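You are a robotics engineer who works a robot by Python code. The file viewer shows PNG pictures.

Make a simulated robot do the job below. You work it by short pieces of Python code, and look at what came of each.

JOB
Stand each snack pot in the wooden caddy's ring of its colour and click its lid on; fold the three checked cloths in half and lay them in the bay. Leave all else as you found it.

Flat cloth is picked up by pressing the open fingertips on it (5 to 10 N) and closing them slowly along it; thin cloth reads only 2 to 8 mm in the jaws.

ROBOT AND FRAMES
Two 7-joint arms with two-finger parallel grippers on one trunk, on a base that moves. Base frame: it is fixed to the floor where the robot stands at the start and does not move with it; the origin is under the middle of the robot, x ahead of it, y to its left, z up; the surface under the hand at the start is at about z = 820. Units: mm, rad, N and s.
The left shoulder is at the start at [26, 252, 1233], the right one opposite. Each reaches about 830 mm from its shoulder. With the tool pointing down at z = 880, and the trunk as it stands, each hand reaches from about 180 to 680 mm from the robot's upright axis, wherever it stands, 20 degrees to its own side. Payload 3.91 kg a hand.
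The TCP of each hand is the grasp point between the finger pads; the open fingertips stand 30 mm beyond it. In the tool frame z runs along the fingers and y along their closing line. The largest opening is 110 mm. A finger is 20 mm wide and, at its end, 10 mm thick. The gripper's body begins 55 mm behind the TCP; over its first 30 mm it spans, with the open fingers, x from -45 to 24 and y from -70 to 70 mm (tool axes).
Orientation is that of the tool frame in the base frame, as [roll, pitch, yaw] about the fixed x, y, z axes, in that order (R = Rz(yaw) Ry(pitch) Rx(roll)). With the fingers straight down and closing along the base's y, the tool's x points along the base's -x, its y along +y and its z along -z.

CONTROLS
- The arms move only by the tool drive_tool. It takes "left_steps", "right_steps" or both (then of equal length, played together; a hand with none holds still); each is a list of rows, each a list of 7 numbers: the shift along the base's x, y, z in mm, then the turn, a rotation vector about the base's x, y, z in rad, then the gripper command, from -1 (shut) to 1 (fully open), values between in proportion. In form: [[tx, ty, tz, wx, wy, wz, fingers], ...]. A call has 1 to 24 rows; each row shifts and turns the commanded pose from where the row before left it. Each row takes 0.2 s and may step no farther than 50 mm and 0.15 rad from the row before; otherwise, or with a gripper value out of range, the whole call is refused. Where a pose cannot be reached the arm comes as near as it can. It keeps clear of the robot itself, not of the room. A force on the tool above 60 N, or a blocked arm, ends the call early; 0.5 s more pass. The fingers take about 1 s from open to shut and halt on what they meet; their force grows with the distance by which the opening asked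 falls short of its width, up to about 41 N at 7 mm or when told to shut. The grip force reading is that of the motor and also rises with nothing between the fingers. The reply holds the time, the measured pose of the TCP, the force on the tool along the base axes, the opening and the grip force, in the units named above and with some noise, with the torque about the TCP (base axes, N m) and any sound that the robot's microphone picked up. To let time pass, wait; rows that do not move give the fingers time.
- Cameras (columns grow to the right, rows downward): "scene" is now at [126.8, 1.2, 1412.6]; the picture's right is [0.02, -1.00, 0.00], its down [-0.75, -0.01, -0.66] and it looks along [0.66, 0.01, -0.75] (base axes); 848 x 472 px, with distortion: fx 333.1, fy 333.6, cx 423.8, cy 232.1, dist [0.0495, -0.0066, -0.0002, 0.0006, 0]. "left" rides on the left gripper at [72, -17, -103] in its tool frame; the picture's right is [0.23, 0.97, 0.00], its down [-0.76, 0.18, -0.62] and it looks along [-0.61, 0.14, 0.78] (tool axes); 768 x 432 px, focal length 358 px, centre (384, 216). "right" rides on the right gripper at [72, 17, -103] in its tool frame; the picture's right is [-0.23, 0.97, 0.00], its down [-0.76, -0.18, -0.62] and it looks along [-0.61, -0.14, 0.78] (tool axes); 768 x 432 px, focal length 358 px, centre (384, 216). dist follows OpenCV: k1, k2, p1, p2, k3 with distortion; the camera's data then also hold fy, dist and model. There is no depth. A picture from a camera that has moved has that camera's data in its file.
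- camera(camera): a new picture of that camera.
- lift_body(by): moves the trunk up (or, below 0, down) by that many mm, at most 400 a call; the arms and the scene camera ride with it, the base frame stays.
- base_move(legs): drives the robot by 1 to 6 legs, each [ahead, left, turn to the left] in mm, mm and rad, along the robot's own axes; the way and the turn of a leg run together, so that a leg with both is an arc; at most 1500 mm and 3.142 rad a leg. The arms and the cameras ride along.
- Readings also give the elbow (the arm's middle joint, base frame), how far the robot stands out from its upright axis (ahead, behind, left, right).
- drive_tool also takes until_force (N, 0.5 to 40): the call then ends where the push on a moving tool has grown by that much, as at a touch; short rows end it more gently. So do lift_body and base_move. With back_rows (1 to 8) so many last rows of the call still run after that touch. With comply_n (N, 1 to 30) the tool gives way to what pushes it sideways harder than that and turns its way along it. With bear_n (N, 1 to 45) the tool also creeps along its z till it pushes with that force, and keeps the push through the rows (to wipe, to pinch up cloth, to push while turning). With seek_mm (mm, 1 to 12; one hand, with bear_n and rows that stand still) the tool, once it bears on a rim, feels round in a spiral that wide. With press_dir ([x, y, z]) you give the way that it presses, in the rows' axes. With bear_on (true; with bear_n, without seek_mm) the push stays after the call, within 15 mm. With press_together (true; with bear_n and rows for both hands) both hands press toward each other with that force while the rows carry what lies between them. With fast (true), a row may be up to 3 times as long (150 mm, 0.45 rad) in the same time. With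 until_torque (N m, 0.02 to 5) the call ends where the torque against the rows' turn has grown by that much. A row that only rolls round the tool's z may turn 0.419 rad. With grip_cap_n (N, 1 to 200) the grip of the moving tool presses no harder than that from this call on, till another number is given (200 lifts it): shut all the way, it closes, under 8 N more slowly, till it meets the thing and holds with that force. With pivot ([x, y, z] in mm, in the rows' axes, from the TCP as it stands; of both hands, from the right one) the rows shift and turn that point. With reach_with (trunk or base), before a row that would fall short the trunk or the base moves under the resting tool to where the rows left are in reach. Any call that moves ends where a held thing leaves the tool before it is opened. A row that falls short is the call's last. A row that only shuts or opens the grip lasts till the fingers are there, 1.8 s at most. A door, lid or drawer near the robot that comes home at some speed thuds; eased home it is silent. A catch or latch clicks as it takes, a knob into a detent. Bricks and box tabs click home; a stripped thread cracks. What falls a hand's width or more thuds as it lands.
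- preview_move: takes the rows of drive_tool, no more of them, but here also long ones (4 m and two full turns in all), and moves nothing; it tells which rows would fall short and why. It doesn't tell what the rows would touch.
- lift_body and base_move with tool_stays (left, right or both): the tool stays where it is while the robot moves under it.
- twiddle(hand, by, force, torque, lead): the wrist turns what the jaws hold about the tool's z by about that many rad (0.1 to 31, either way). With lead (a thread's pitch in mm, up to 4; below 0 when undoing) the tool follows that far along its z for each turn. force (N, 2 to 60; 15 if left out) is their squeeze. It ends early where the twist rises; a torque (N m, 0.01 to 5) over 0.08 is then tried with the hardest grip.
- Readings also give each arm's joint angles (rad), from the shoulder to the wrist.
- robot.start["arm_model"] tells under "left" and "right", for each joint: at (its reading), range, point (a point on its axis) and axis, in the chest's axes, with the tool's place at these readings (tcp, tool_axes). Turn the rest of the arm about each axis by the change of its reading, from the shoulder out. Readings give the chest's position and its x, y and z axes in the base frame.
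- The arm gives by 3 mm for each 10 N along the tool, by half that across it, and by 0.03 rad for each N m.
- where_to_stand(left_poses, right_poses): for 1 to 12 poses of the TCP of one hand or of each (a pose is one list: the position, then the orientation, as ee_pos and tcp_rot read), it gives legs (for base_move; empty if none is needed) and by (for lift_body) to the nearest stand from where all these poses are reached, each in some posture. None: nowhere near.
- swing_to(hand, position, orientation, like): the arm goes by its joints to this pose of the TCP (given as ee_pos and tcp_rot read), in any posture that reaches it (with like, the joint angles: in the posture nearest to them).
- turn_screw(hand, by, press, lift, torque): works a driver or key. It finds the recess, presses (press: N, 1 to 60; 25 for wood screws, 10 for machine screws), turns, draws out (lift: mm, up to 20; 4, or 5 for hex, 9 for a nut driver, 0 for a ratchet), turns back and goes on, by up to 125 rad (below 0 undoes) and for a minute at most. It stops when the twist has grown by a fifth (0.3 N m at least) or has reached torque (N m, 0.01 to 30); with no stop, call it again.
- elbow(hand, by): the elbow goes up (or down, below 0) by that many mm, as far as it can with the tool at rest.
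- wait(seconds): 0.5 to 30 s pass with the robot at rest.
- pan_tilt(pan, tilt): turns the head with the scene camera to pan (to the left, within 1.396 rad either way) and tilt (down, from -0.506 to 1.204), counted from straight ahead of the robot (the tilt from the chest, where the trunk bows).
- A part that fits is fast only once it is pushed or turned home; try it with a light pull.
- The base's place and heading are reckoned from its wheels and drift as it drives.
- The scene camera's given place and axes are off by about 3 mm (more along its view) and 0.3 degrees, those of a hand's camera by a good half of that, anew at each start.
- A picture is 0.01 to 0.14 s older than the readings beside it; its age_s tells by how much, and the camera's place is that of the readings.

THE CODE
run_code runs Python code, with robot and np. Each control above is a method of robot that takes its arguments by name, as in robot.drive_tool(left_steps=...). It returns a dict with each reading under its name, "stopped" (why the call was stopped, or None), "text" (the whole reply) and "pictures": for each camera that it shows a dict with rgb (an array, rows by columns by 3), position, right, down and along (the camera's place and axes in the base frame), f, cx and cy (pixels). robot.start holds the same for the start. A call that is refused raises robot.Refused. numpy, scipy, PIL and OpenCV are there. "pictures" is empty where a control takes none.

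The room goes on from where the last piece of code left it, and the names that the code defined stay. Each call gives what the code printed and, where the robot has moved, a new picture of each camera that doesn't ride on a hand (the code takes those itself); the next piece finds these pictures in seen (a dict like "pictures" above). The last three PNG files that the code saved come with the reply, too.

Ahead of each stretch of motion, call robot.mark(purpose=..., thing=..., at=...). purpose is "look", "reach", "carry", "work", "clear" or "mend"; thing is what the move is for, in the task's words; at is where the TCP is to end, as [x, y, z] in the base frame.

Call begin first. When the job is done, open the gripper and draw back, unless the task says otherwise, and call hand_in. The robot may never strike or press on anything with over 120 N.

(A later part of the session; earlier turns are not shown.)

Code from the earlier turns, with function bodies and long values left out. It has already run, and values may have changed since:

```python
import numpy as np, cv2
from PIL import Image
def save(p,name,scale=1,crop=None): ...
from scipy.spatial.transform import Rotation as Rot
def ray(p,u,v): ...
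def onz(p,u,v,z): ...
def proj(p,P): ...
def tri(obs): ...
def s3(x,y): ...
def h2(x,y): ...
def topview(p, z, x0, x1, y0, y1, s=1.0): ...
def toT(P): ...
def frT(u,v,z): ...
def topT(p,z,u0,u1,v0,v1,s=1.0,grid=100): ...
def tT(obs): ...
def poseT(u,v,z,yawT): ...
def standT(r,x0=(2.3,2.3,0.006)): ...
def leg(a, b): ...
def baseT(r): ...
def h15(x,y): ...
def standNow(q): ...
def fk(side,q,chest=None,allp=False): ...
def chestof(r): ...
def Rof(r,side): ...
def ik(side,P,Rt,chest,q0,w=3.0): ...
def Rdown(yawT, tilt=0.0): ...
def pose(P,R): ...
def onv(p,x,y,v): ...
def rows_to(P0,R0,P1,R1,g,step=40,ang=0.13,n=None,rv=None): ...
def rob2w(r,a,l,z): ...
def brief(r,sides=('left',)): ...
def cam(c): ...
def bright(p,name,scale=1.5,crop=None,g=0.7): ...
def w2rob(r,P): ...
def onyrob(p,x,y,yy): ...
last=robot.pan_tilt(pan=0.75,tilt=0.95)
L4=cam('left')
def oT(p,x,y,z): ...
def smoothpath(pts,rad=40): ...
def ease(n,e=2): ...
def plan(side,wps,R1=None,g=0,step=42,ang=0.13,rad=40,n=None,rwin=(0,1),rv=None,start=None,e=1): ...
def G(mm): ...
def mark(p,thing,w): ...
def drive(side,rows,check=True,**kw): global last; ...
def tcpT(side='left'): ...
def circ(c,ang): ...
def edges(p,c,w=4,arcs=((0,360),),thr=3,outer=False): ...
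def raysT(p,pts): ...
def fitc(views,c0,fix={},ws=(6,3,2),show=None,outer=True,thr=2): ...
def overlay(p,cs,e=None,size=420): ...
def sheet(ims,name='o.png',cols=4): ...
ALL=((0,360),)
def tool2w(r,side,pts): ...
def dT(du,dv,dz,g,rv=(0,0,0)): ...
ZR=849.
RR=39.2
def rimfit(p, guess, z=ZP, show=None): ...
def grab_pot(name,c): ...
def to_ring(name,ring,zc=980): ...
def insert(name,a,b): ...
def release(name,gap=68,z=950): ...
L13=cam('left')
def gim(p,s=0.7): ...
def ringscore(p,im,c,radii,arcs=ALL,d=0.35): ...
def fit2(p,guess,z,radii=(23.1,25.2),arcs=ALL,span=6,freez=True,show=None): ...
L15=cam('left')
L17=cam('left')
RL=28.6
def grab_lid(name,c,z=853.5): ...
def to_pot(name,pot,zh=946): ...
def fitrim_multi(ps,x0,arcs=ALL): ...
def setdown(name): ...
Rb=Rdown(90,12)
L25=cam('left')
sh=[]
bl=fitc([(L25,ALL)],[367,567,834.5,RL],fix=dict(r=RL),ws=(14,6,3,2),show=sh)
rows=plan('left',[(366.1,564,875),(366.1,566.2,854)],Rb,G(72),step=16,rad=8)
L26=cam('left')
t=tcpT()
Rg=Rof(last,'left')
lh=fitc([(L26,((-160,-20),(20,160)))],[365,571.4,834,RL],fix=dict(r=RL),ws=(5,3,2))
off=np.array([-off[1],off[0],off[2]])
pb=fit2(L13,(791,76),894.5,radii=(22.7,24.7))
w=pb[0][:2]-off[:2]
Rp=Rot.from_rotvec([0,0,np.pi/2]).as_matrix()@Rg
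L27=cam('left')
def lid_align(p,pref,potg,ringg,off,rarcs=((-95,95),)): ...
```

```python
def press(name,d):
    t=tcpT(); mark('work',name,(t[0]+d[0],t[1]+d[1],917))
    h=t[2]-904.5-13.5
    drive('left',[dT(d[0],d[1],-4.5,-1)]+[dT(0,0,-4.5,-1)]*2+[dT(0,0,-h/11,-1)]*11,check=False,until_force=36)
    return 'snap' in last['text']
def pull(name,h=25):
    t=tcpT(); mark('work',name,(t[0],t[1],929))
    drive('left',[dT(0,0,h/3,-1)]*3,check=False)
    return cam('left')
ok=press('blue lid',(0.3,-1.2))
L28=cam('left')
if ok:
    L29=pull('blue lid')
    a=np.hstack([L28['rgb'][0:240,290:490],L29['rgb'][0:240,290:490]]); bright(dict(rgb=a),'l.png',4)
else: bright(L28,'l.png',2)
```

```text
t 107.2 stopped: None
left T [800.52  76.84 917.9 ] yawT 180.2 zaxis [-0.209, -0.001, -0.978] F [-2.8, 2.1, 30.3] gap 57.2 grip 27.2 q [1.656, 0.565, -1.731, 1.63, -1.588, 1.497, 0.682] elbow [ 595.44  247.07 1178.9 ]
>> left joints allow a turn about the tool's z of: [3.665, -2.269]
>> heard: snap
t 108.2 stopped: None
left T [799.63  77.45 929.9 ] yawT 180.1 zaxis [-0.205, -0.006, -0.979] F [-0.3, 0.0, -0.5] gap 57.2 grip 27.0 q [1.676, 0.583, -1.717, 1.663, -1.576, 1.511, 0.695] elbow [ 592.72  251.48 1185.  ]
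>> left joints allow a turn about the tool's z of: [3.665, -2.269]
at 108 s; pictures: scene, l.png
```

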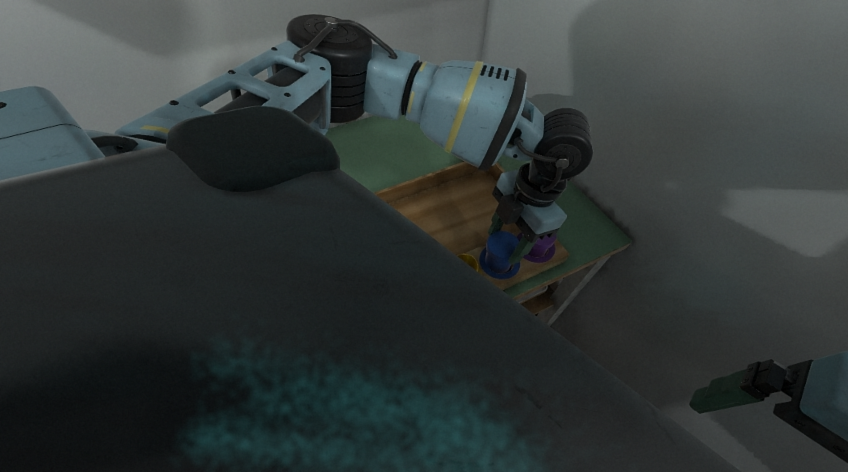

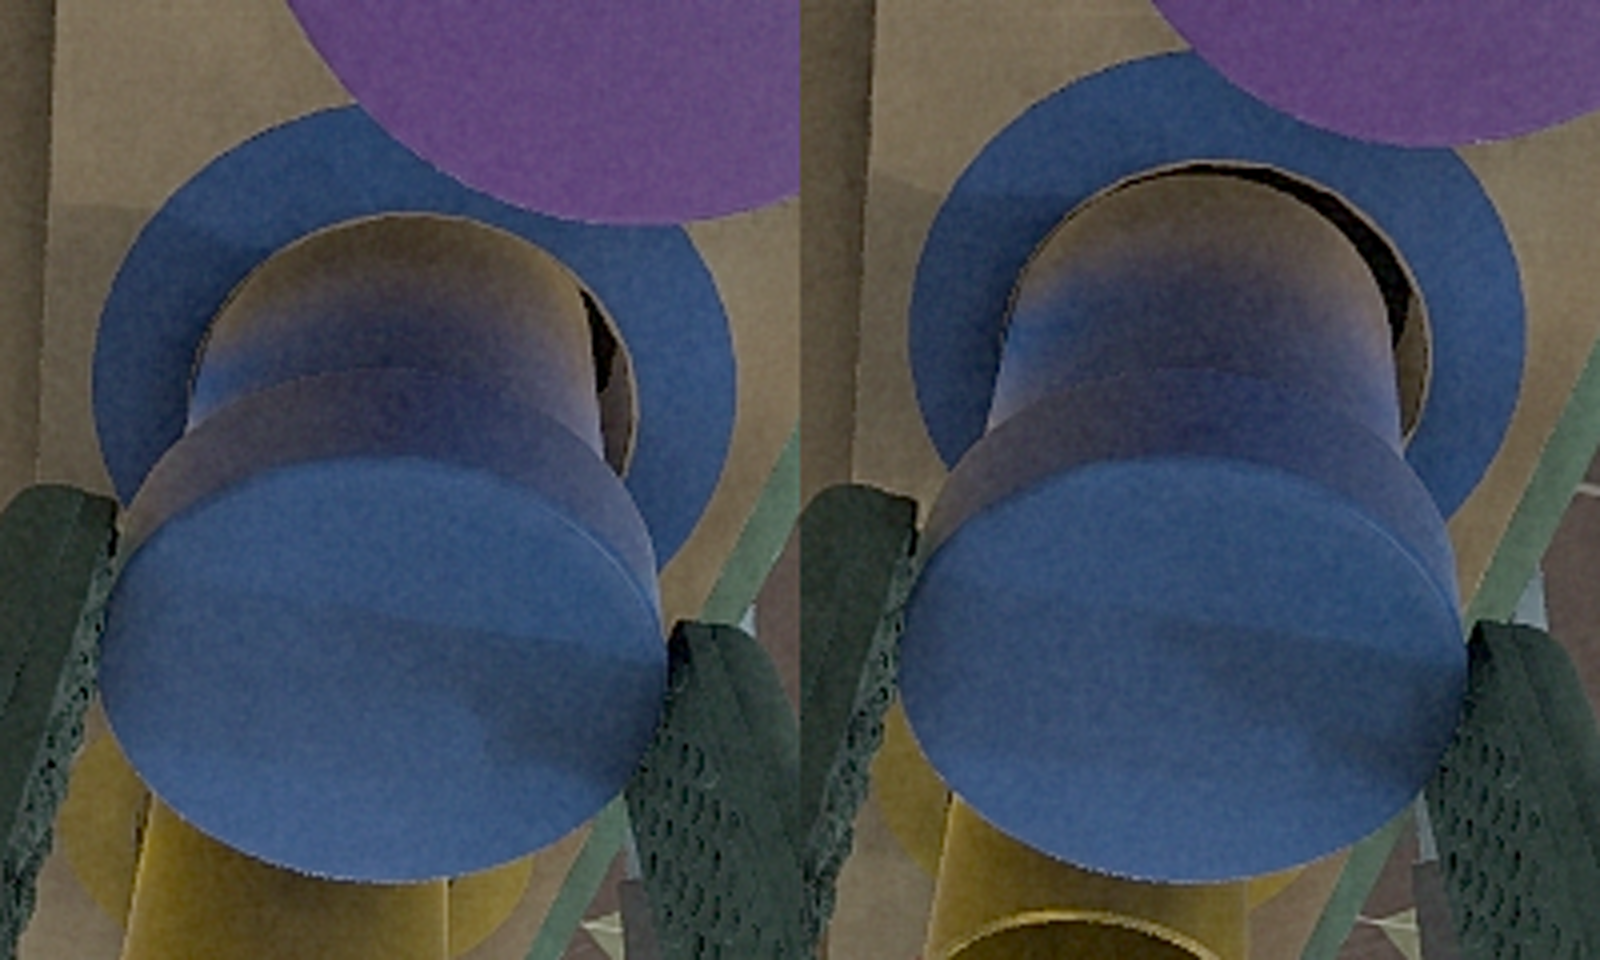

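```python
def setdown(name,d=(0,0)):
    t=tcpT(); mark('carry',name,(t[0]+d[0],t[1]+d[1],918))
    drive('left',[dT(d[0],d[1],-4,-1)]+[dT(0,0,-4,-1)]*5,check=False,until_force=4)
    assert tcpT()[2]<921
setdown('blue snack pot',(0,-1.2))
release('blue lid',gap=74,z=955)
L30=cam('left'); bright(L30,'l0.png',1.2)
mark('reach','yellow lid',(405.4,450.7,900))
drive('left',plan('left',[(730,150,965),(430,430,945),(405.4,450.7,900)],Rdown(180),G(80),step=47,rad=60,e=2))
L31=cam('left'); bright(L31,'l.png',1.2)
sh=[]; yl=fitc([(L31,ALL)],[405.4,449.6,834.5,RL],fix=dict(r=RL),ws=(10,6,3,2),show=sh); print(yl); sheet(sh)
```

```text
t 109.7 stopped: stopped in row 5 (left hand): the force on the tool changed by as much as was asked; the commanded pose now lies on the row's line, as far along as the tool got
left T [799.54  76.87 918.4 ] yawT 180.1 zaxis [-0.205, -0.006, -0.979] F [-0.4, 0.0, 0.1] gap 57.2 grip 27.4 q [1.663, 0.571, -1.744, 1.644, -1.583, 1.484, 0.689] elbow [ 593.74  248.65 1181.9 ]
>> left joints allow a turn about the tool's z of: [3.665, -2.269]
>> stopped in row 5 (left hand): the force on the tool changed by as much as was asked; the commanded pose now lies on the row's line, as far along as the tool got
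t 111.3 stopped: None
left T [799.57  75.7  955.2 ] yawT 180.1 zaxis [-0.203, -0.005, -0.979] F [-0.5, 0.0, 0.2] gap 77.0 grip 0.0 q [1.717, 0.588, -1.709, 1.686, -1.536, 1.541, 0.707] elbow [ 591.89  253.3  1200.  ]
>> left joints allow a turn about the tool's z of: [3.665, -2.269]
t 114.5 stopped: None
left T [404.84 451.81 899.5 ] yawT 180.2 zaxis [-0.003, -0.002, -1.0] F [-0.3, -0.2, 0.1] gap 80.0 grip 0.1 q [1.693, 1.848, -1.925, 1.642, -1.571, 1.1, -0.602] elbow [ 198.47  270.99 1229.8 ]
>> left joints allow a turn about the tool's z of: [2.269, -3.491]
(array([403.72, 451.35, 834.87,  28.6 ]), 0.06, 88)
at 114 s; pictures: scene, l0.png, l.png, o.png
```

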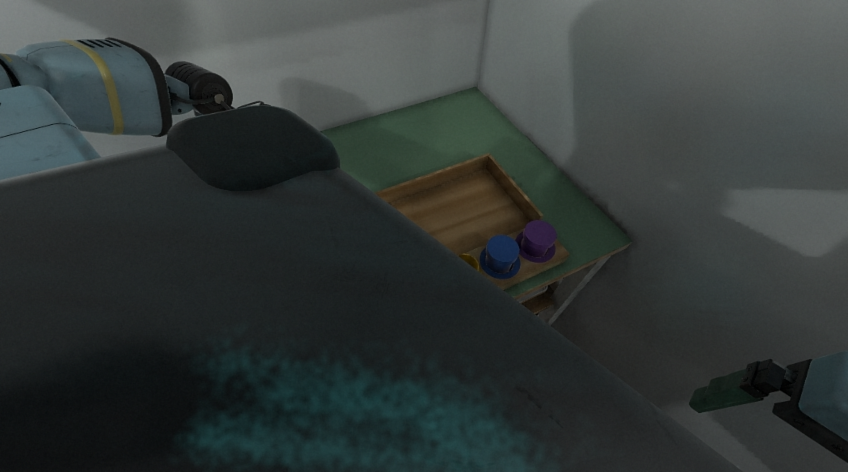

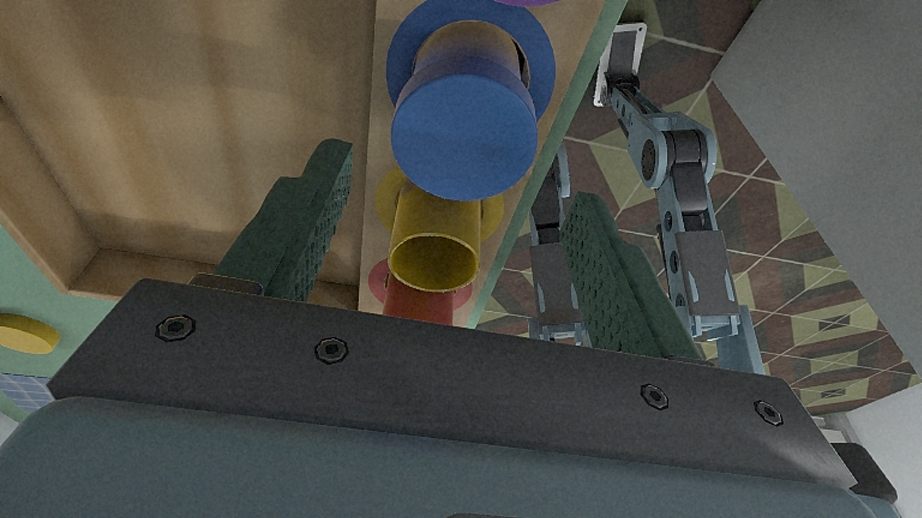

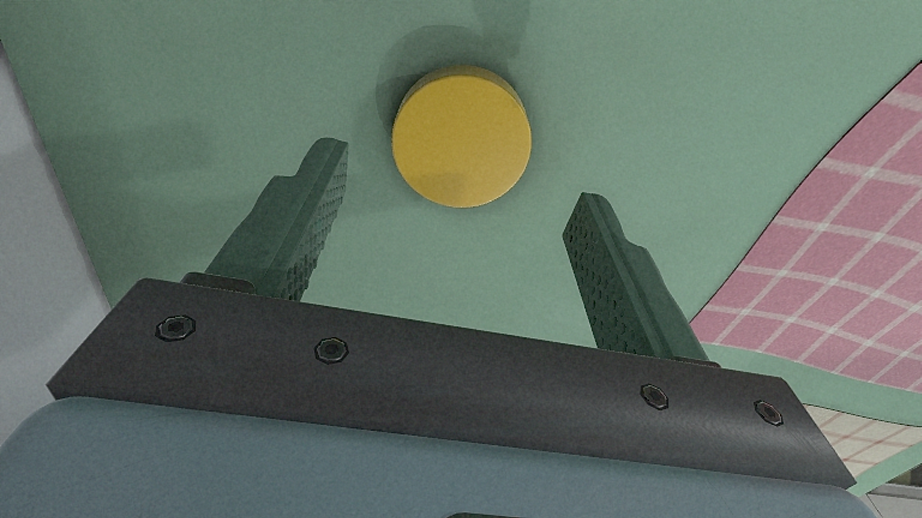

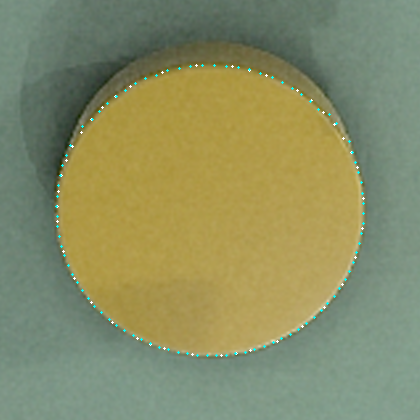

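```python
py=fit2(L15,(711,73.3),894.5,radii=(22.7,24.7)); print(py)
grab_lid('yellow lid',yl[0][:2],z=854)
L32=to_pot('yellow lid',py[0][:2]); bright(L32,'l.png',1.5)
pot,lid=lid_align(L32,L15,(711,73.3),(709.7,73.3),np.array([0,-1,-20.]),rarcs=((-110,-25),(20,110)))
```

```text
(array([711.34,  73.36, 894.61]), array([711.29,  73.35, 894.5 ]))
t 116.7 stopped: None
left T [404.02 452.23 853.4 ] yawT 179.8 zaxis [-0.005, 0.001, -1.0] F [-0.1, 0.0, 0.5] gap 57.2 grip 26.9 q [1.637, 1.765, -2.035, 1.566, -1.527, 0.935, -0.618] elbow [ 219.79  284.75 1225.8 ]
>> left joints allow a turn about the tool's z of: [2.269, -3.491]
t 120.1 stopped: None
left T [711.7   74.21 946.6 ] yawT 180.0 zaxis [0.005, -0.001, -1.0] F [-0.4, -0.1, 0.0] gap 57.2 grip 26.4 q [1.681, 0.871, -1.738, 2.18, -1.805, 1.398, 0.944] elbow [ 509.34  301.17 1195.1 ]
>> left joints allow a turn about the tool's z of: [4.014, -2.094]
ring [709.49  73.34 847.19  39.2 ] [709.49  72.86 847.32  39.2 ] pot [711.34  73.36 894.61] [711.33  72.88 894.75] direct [711.73  72.86 894.75] lid (array([711.83,  73.43, 927.8 ,  28.6 ]), 0.11, 68) tcp [711.7   74.21 946.6 ]
at 120 s; pictures: scene, l.png, o.png
```

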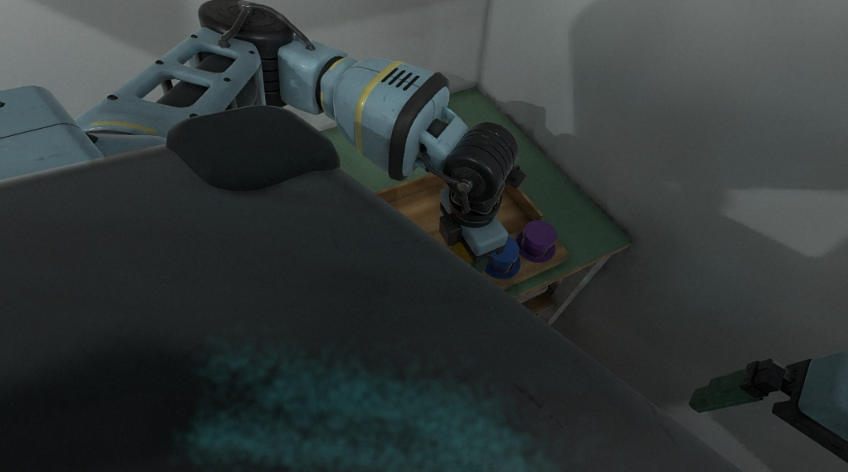

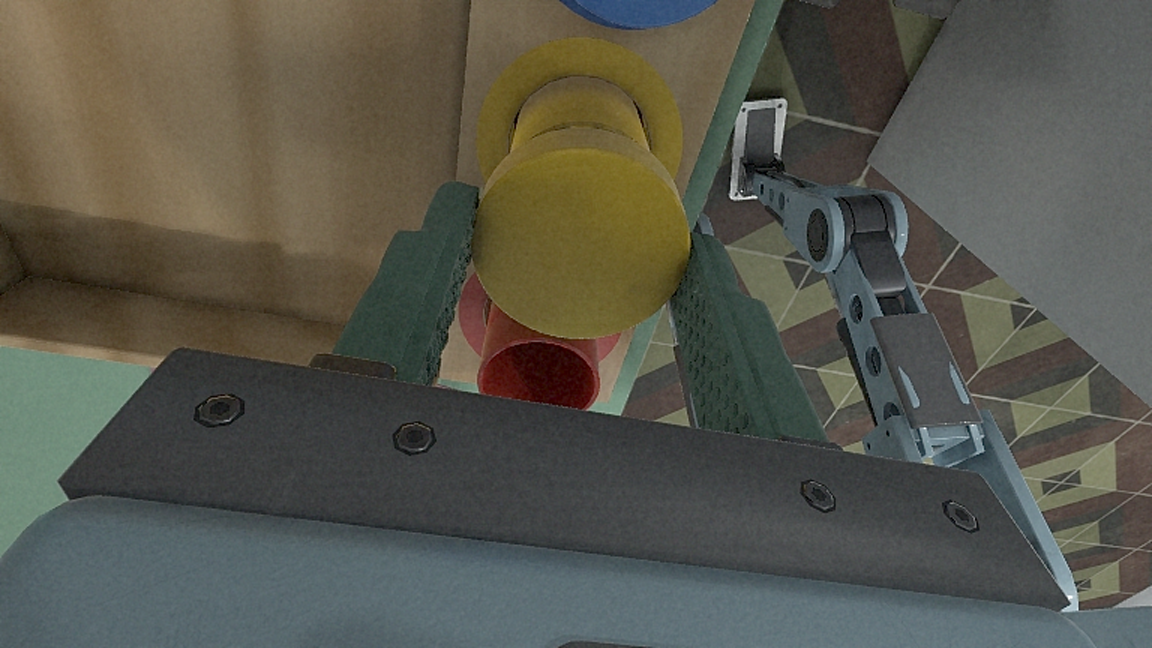

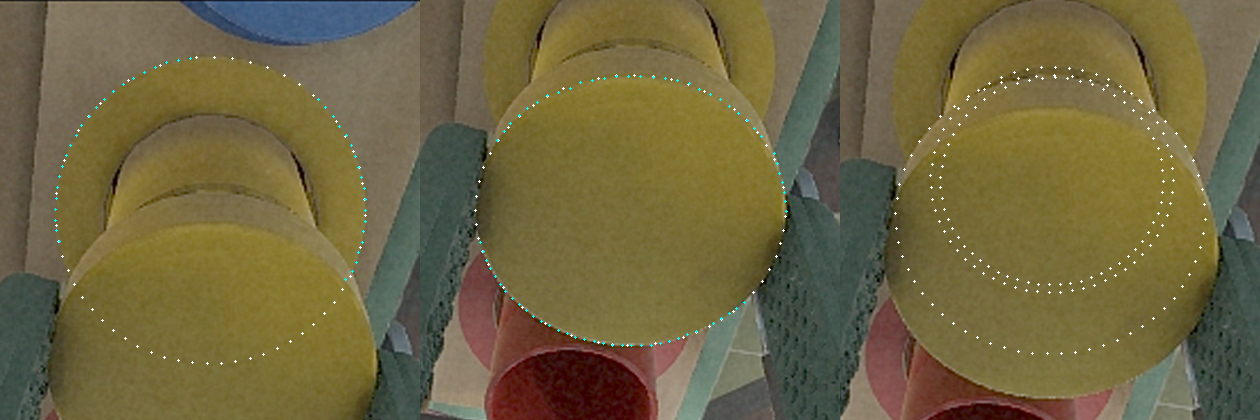

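```python
ok=press('yellow lid',(-0.6,-0.5))
L33=cam('left')
if ok:
    L34=pull('yellow lid',24)
    a=np.hstack([L33['rgb'][0:240,290:490],L34['rgb'][0:240,290:490]]); bright(dict(rgb=a),'l.png',4)
else: bright(L33,'l.png',2)
```

```text
t 123.1 stopped: None
left T [711.88  73.2  915.4 ] yawT 180.0 zaxis [0.01, 0.007, -1.0] F [-1.9, 1.5, 28.3] gap 57.2 grip 26.6 q [1.614, 0.852, -1.765, 2.142, -1.885, 1.356, 0.942] elbow [ 512.15  296.8  1178.9 ]
>> left joints allow a turn about the tool's z of: [4.014, -2.094]
>> heard: snap
t 124.1 stopped: None
left T [710.55  73.86 928.5 ] yawT 180.0 zaxis [0.005, 0.0, -1.0] F [-0.4, 0.0, -0.4] gap 57.0 grip 26.1 q [1.66, 0.864, -1.77, 2.168, -1.845, 1.365, 0.948] elbow [ 511.01  299.68 1187.8 ]
>> left joints allow a turn about the tool's z of: [4.014, -2.094]
at 124 s; pictures: scene, l.png
```

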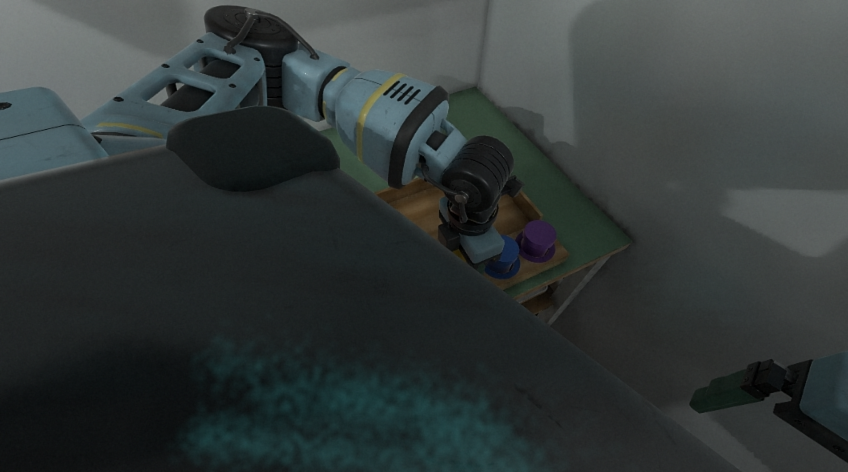

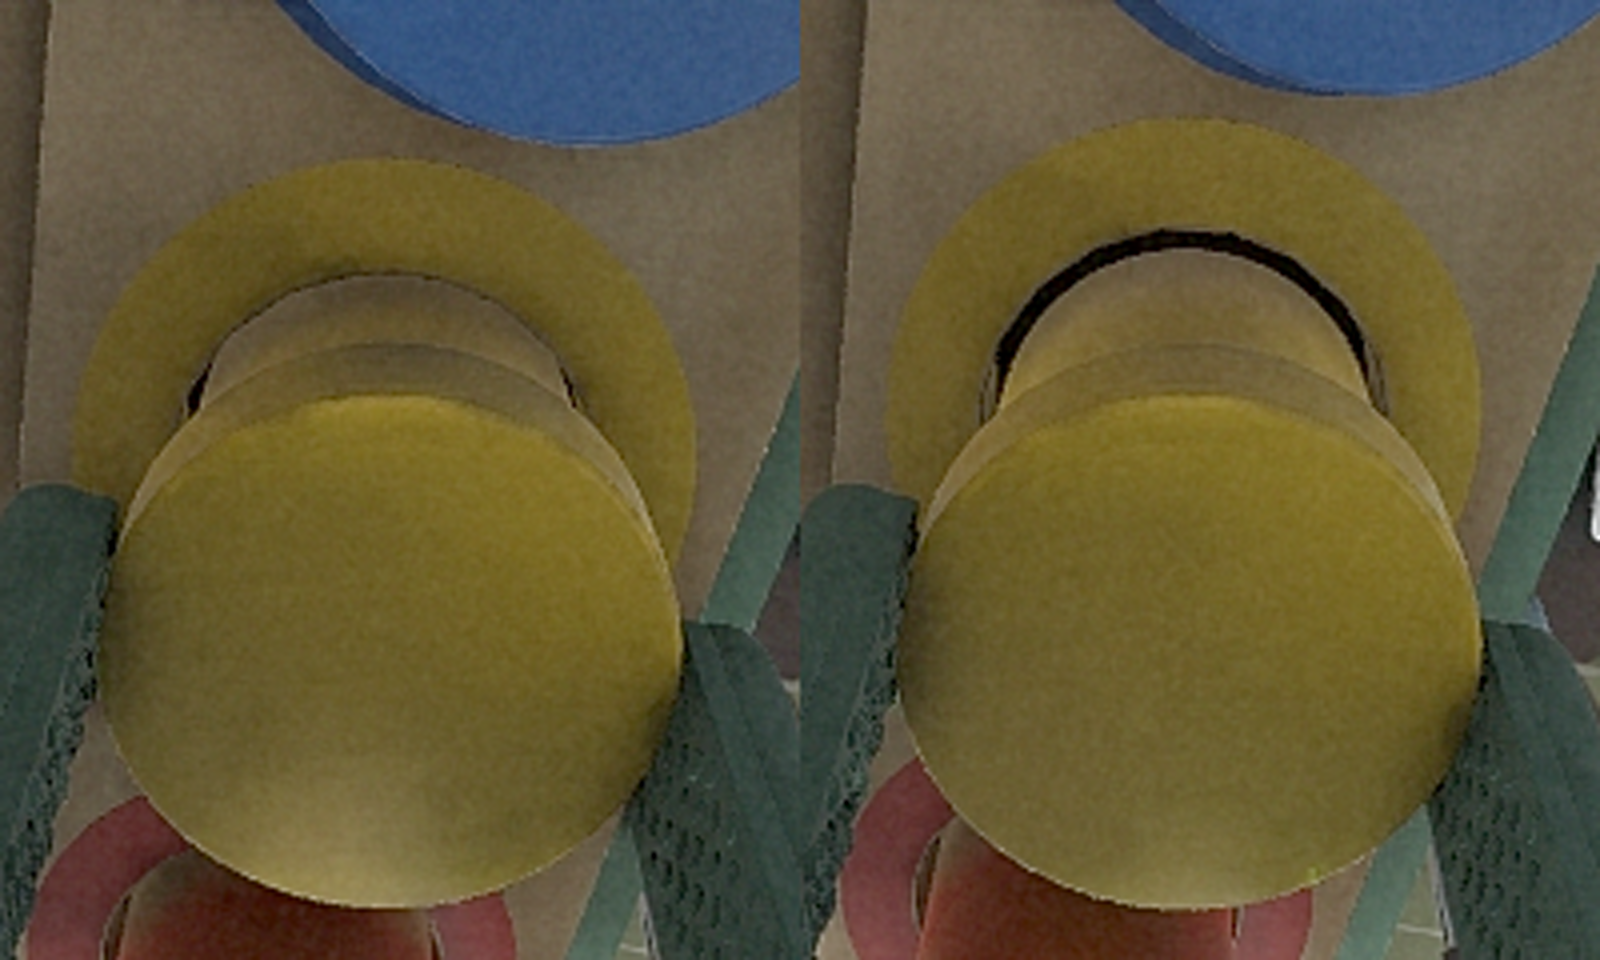

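```python
setdown('yellow snack pot',(-0.5,0))
release('yellow lid',gap=74,z=955)
L35=cam('left'); bright(L35,'l0.png',1.2)
g=oT(L4,*h2(262,196),834.5); print(g)
mark('reach','red lid',(504,525,900))
drive('left',plan('left',[(680,150,962),(520,490,945),(504,525,900)],Rdown(180),G(80),step=47,rad=60,e=2))
L36=cam('left'); bright(L36,'l.png',1.2)
sh=[]; rl=fitc([(L36,ALL)],[504,525,834.5,RL],fix=dict(r=RL),ws=(14,8,3,2),show=sh); print(rl); sheet(sh)
```

```text
t 125.6 stopped: stopped in row 5 (left hand): the force on the tool changed by as much as was asked; the commanded pose now lies on the row's line, as far along as the tool got
left T [709.73  73.75 916.1 ] yawT 180.0 zaxis [0.005, 0.0, -1.0] F [-0.2, -0.1, 0.5] gap 57.0 grip 26.2 q [1.634, 0.859, -1.778, 2.154, -1.874, 1.349, 0.948] elbow [ 511.34  298.84 1181.1 ]
>> left joints allow a turn about the tool's z of: [4.014, -2.094]
>> stopped in row 5 (left hand): the force on the tool changed by as much as was asked; the commanded pose now lies on the row's line, as far along as the tool got
t 127.7 stopped: None
left T [709.69  73.84 954.6 ] yawT 180.0 zaxis [0.005, 0.0, -1.0] F [0.0, -0.1, -0.4] gap 77.0 grip 0.1 q [1.695, 0.878, -1.726, 2.197, -1.789, 1.414, 0.948] elbow [ 508.08  301.64 1198.  ]
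>> left joints allow a turn about the tool's z of: [4.014, -2.094]
[504.97 527.1  834.5 ]
t 130.8 stopped: None
left T [503.81 525.2  900.3 ] yawT 180.1 zaxis [-0.002, 0.003, -1.0] F [-0.2, -0.1, 0.4] gap 80.0 grip 0.0 q [1.522, 1.487, -1.709, 1.203, -1.433, 1.157, -0.703] elbow [ 307.39  318.85 1210.  ]
>> left joints allow a turn about the tool's z of: [2.269, -3.665]
(array([504.66, 527.62, 836.36,  28.6 ]), 0.06, 90)
at 131 s; pictures: scene, l0.png, l.png, o.png
```

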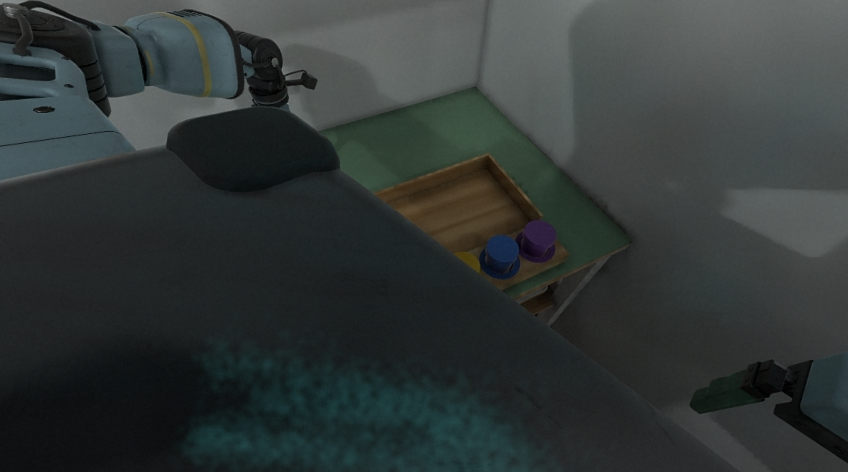

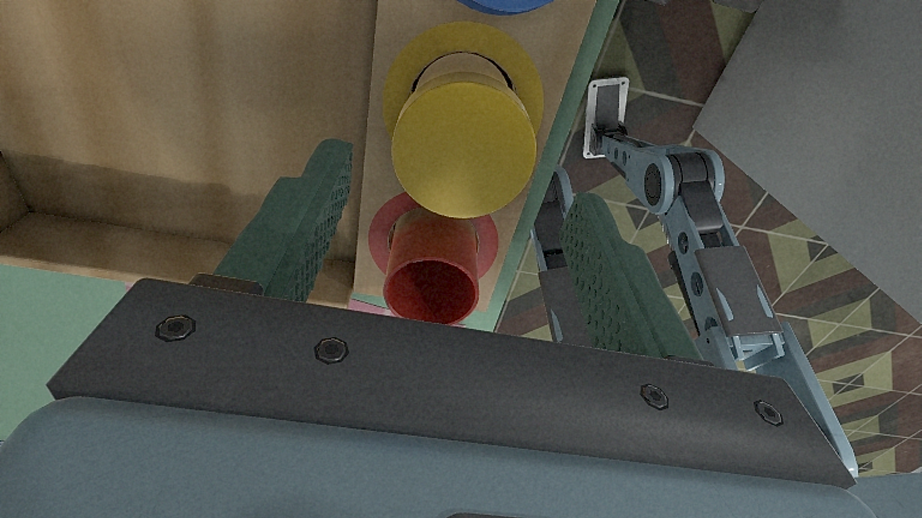

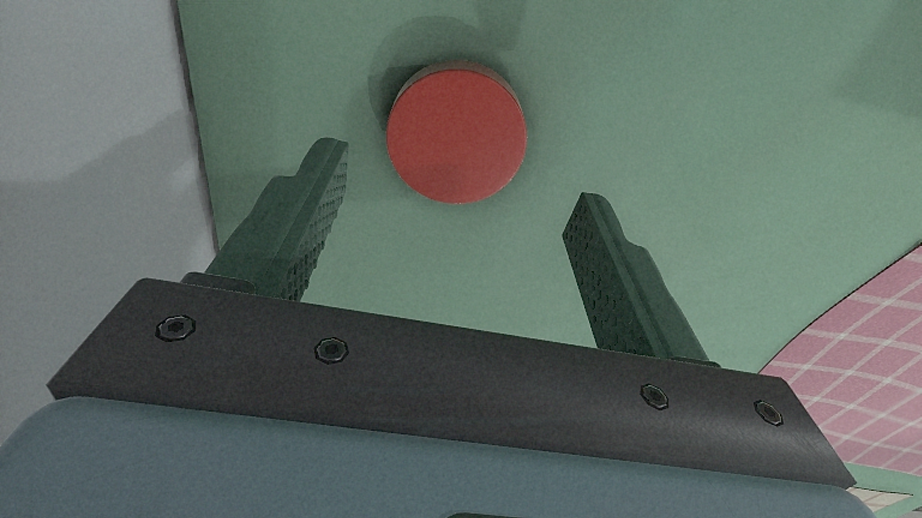

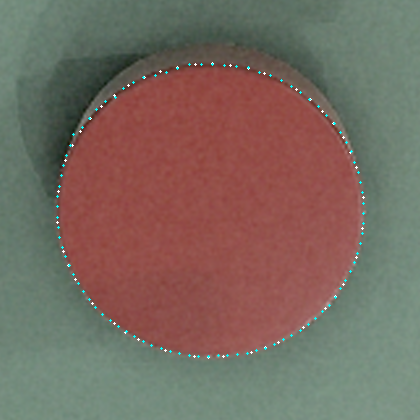

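```python
pr=fit2(L17,(629,71),894.,radii=(22.7,24.7)); print(pr)
grab_lid('red lid',rl[0][:2],z=855.5)
L37=to_pot('red lid',pr[0][:2]); bright(L37,'l.png',1.5)
pot,lid=lid_align(L37,L17,(629,71),(627.7,71.3),np.array([0,-1,-20.]),rarcs=((-110,-25),(20,110)))
```

```text
(array([629.03,  70.75, 894.12]), array([628.97,  70.74, 894.  ]))
t 132.8 stopped: None
left T [505.15 528.32 855.1 ] yawT 180.1 zaxis [-0.0, 0.004, -1.0] F [-0.1, -0.3, 0.3] gap 57.2 grip 25.7 q [1.421, 1.407, -1.738, 1.094, -1.356, 1.044, -0.756] elbow [ 330.18  321.36 1194.  ]
>> left joints allow a turn about the tool's z of: [2.094, -3.665]
t 136.2 stopped: None
left T [629.24  71.53 946.6 ] yawT 179.7 zaxis [-0.002, -0.0, -1.0] F [-0.5, -0.2, 0.2] gap 57.2 grip 26.4 q [1.553, 1.054, -1.665, 2.452, -1.906, 1.468, 1.023] elbow [ 448.09  317.69 1178.  ]
>> left joints allow a turn about the tool's z of: [4.014, -1.92]
ring [627.5   71.46 847.39  39.2 ] [627.57  71.01 847.33  39.2 ] pot [629.03  70.75 894.12] [629.1   70.3  894.07] direct [628.93  69.11 894.07] lid (array([629.26,  70.65, 927.19,  28.6 ]), 0.15, 69) tcp [629.24  71.53 946.6 ]
at 136 s; pictures: scene, l.png, o.png
```

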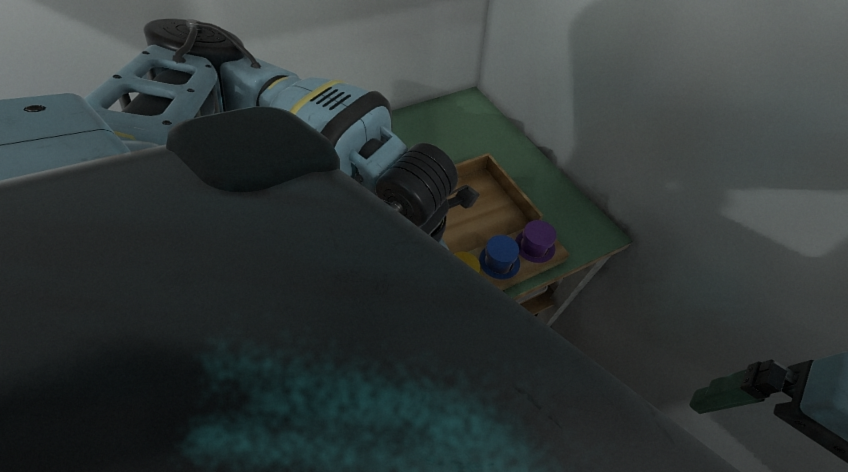

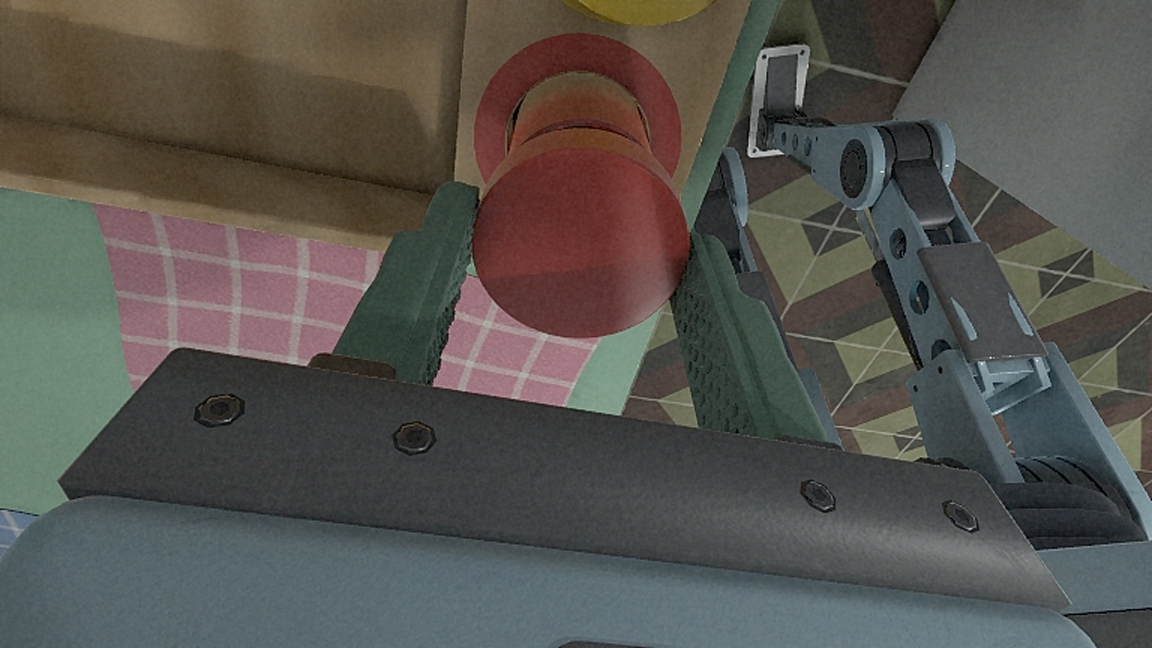

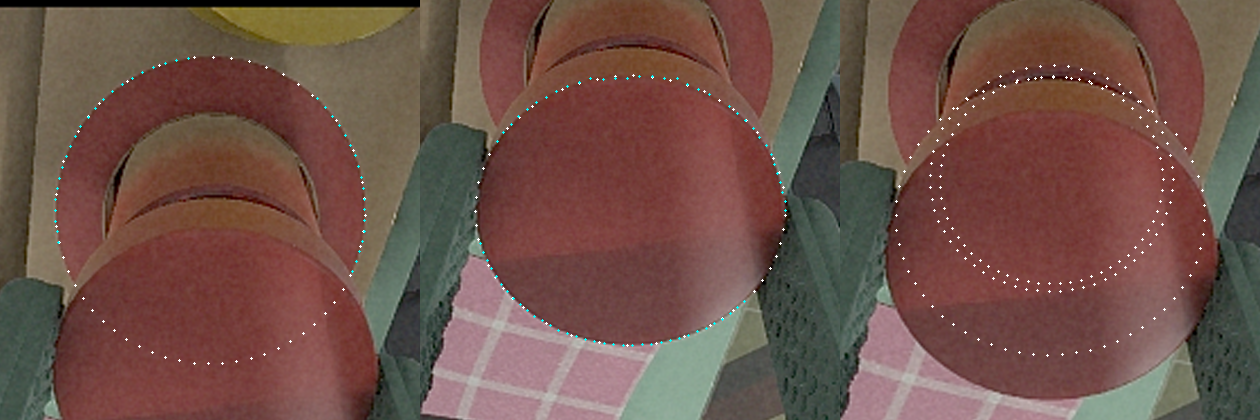

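```python
ok=press('red lid',(-0.3,-0.4))
L38=cam('left')
if ok:
    L39=pull('red lid',24)
    a=np.hstack([L38['rgb'][0:240,290:490],L39['rgb'][0:240,290:490]]); bright(dict(rgb=a),'l.png',4)
else: bright(L38,'l.png',2)
```

```text
t 139.2 stopped: None
left T [630.84  70.77 915.8 ] yawT 179.7 zaxis [0.007, 0.008, -1.0] F [1.9, 0.7, 30.8] gap 57.2 grip 26.5 q [1.478, 1.035, -1.698, 2.41, -2.014, 1.429, 1.019] elbow [ 449.29  313.87 1161.9 ]
>> left joints allow a turn about the tool's z of: [4.189, -2.094]
>> heard: snap
t 140.2 stopped: None
left T [628.54  71.14 929.  ] yawT 179.7 zaxis [-0.001, -0.002, -1.0] F [-0.4, 0.1, -0.6] gap 57.2 grip 25.9 q [1.501, 1.049, -1.672, 2.433, -1.963, 1.45, 1.018] elbow [ 447.34  316.32 1167.1 ]
>> left joints allow a turn about the tool's z of: [4.189, -2.094]
at 140 s; pictures: scene, l.png
```

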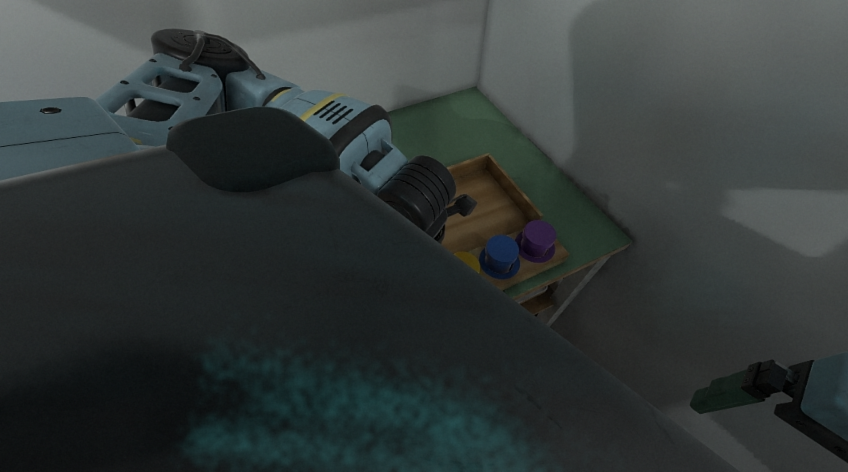

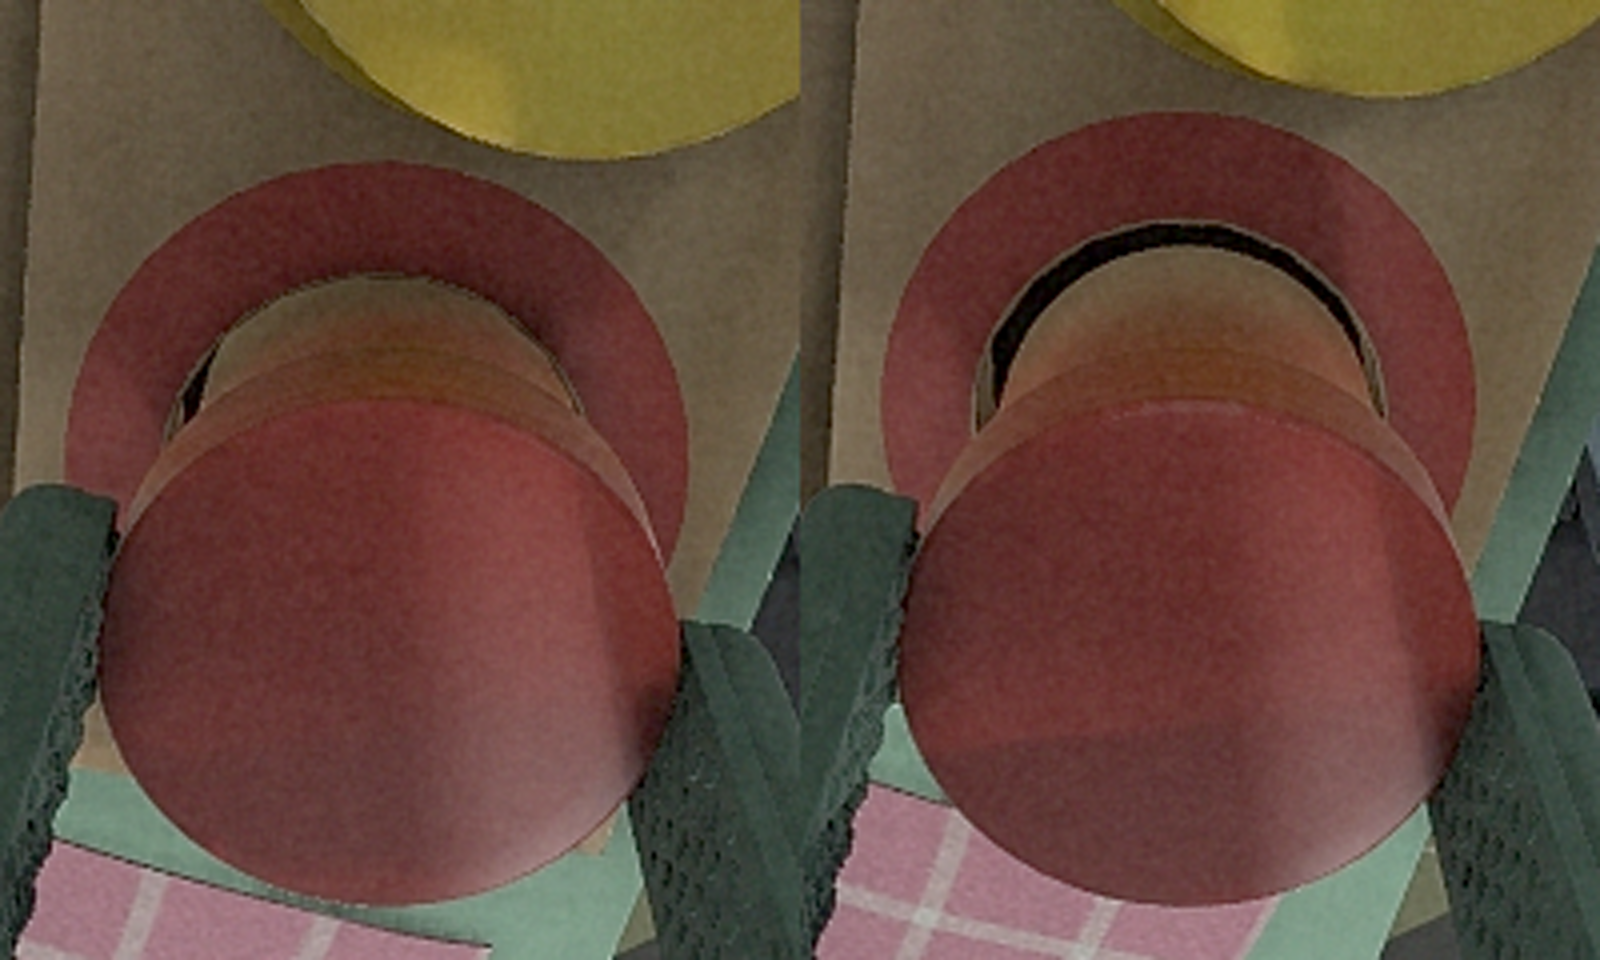

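```python
setdown('red snack pot',(-0.3,0.3))
release('red lid',gap=74,z=958)
L40=cam('left'); bright(L40,'l.png',1.2)
Image.fromarray(topT(L4,821,250,750,-50,700,1.6,50)).save('t.png')
S5=cam('scene')
Image.fromarray(np.hstack([topT(S5,830,550,1150,-50,450,1.5,50),topT(S5,868,550,1150,-50,450,1.5,50)])).save('t2.png')
```

```text
t 141.7 stopped: stopped in row 5 (left hand): the force on the tool changed by as much as was asked; the commanded pose now lies on the row's line, as far along as the tool got
left T [628.67  71.09 916.5 ] yawT 179.7 zaxis [-0.001, -0.002, -1.0] F [-0.6, -0.2, 0.3] gap 57.2 grip 26.1 q [1.499, 1.04, -1.717, 2.414, -1.997, 1.417, 1.019] elbow [ 449.01  314.83 1165.  ]
>> left joints allow a turn about the tool's z of: [4.189, -2.094]
>> stopped in row 5 (left hand): the force on the tool changed by as much as was asked; the commanded pose now lies on the row's line, as far along as the tool got
t 143.3 stopped: None
left T [628.    71.68 958.  ] yawT 179.7 zaxis [-0.0, -0.002, -1.0] F [-0.5, 0.1, 0.3] gap 77.0 grip 0.0 q [1.571, 1.065, -1.644, 2.47, -1.873, 1.485, 1.025] elbow [ 446.01  319.13 1183.  ]
>> left joints allow a turn about the tool's z of: [4.014, -1.92]
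at 143 s; pictures: scene, l.png, t.png, t2.png
```

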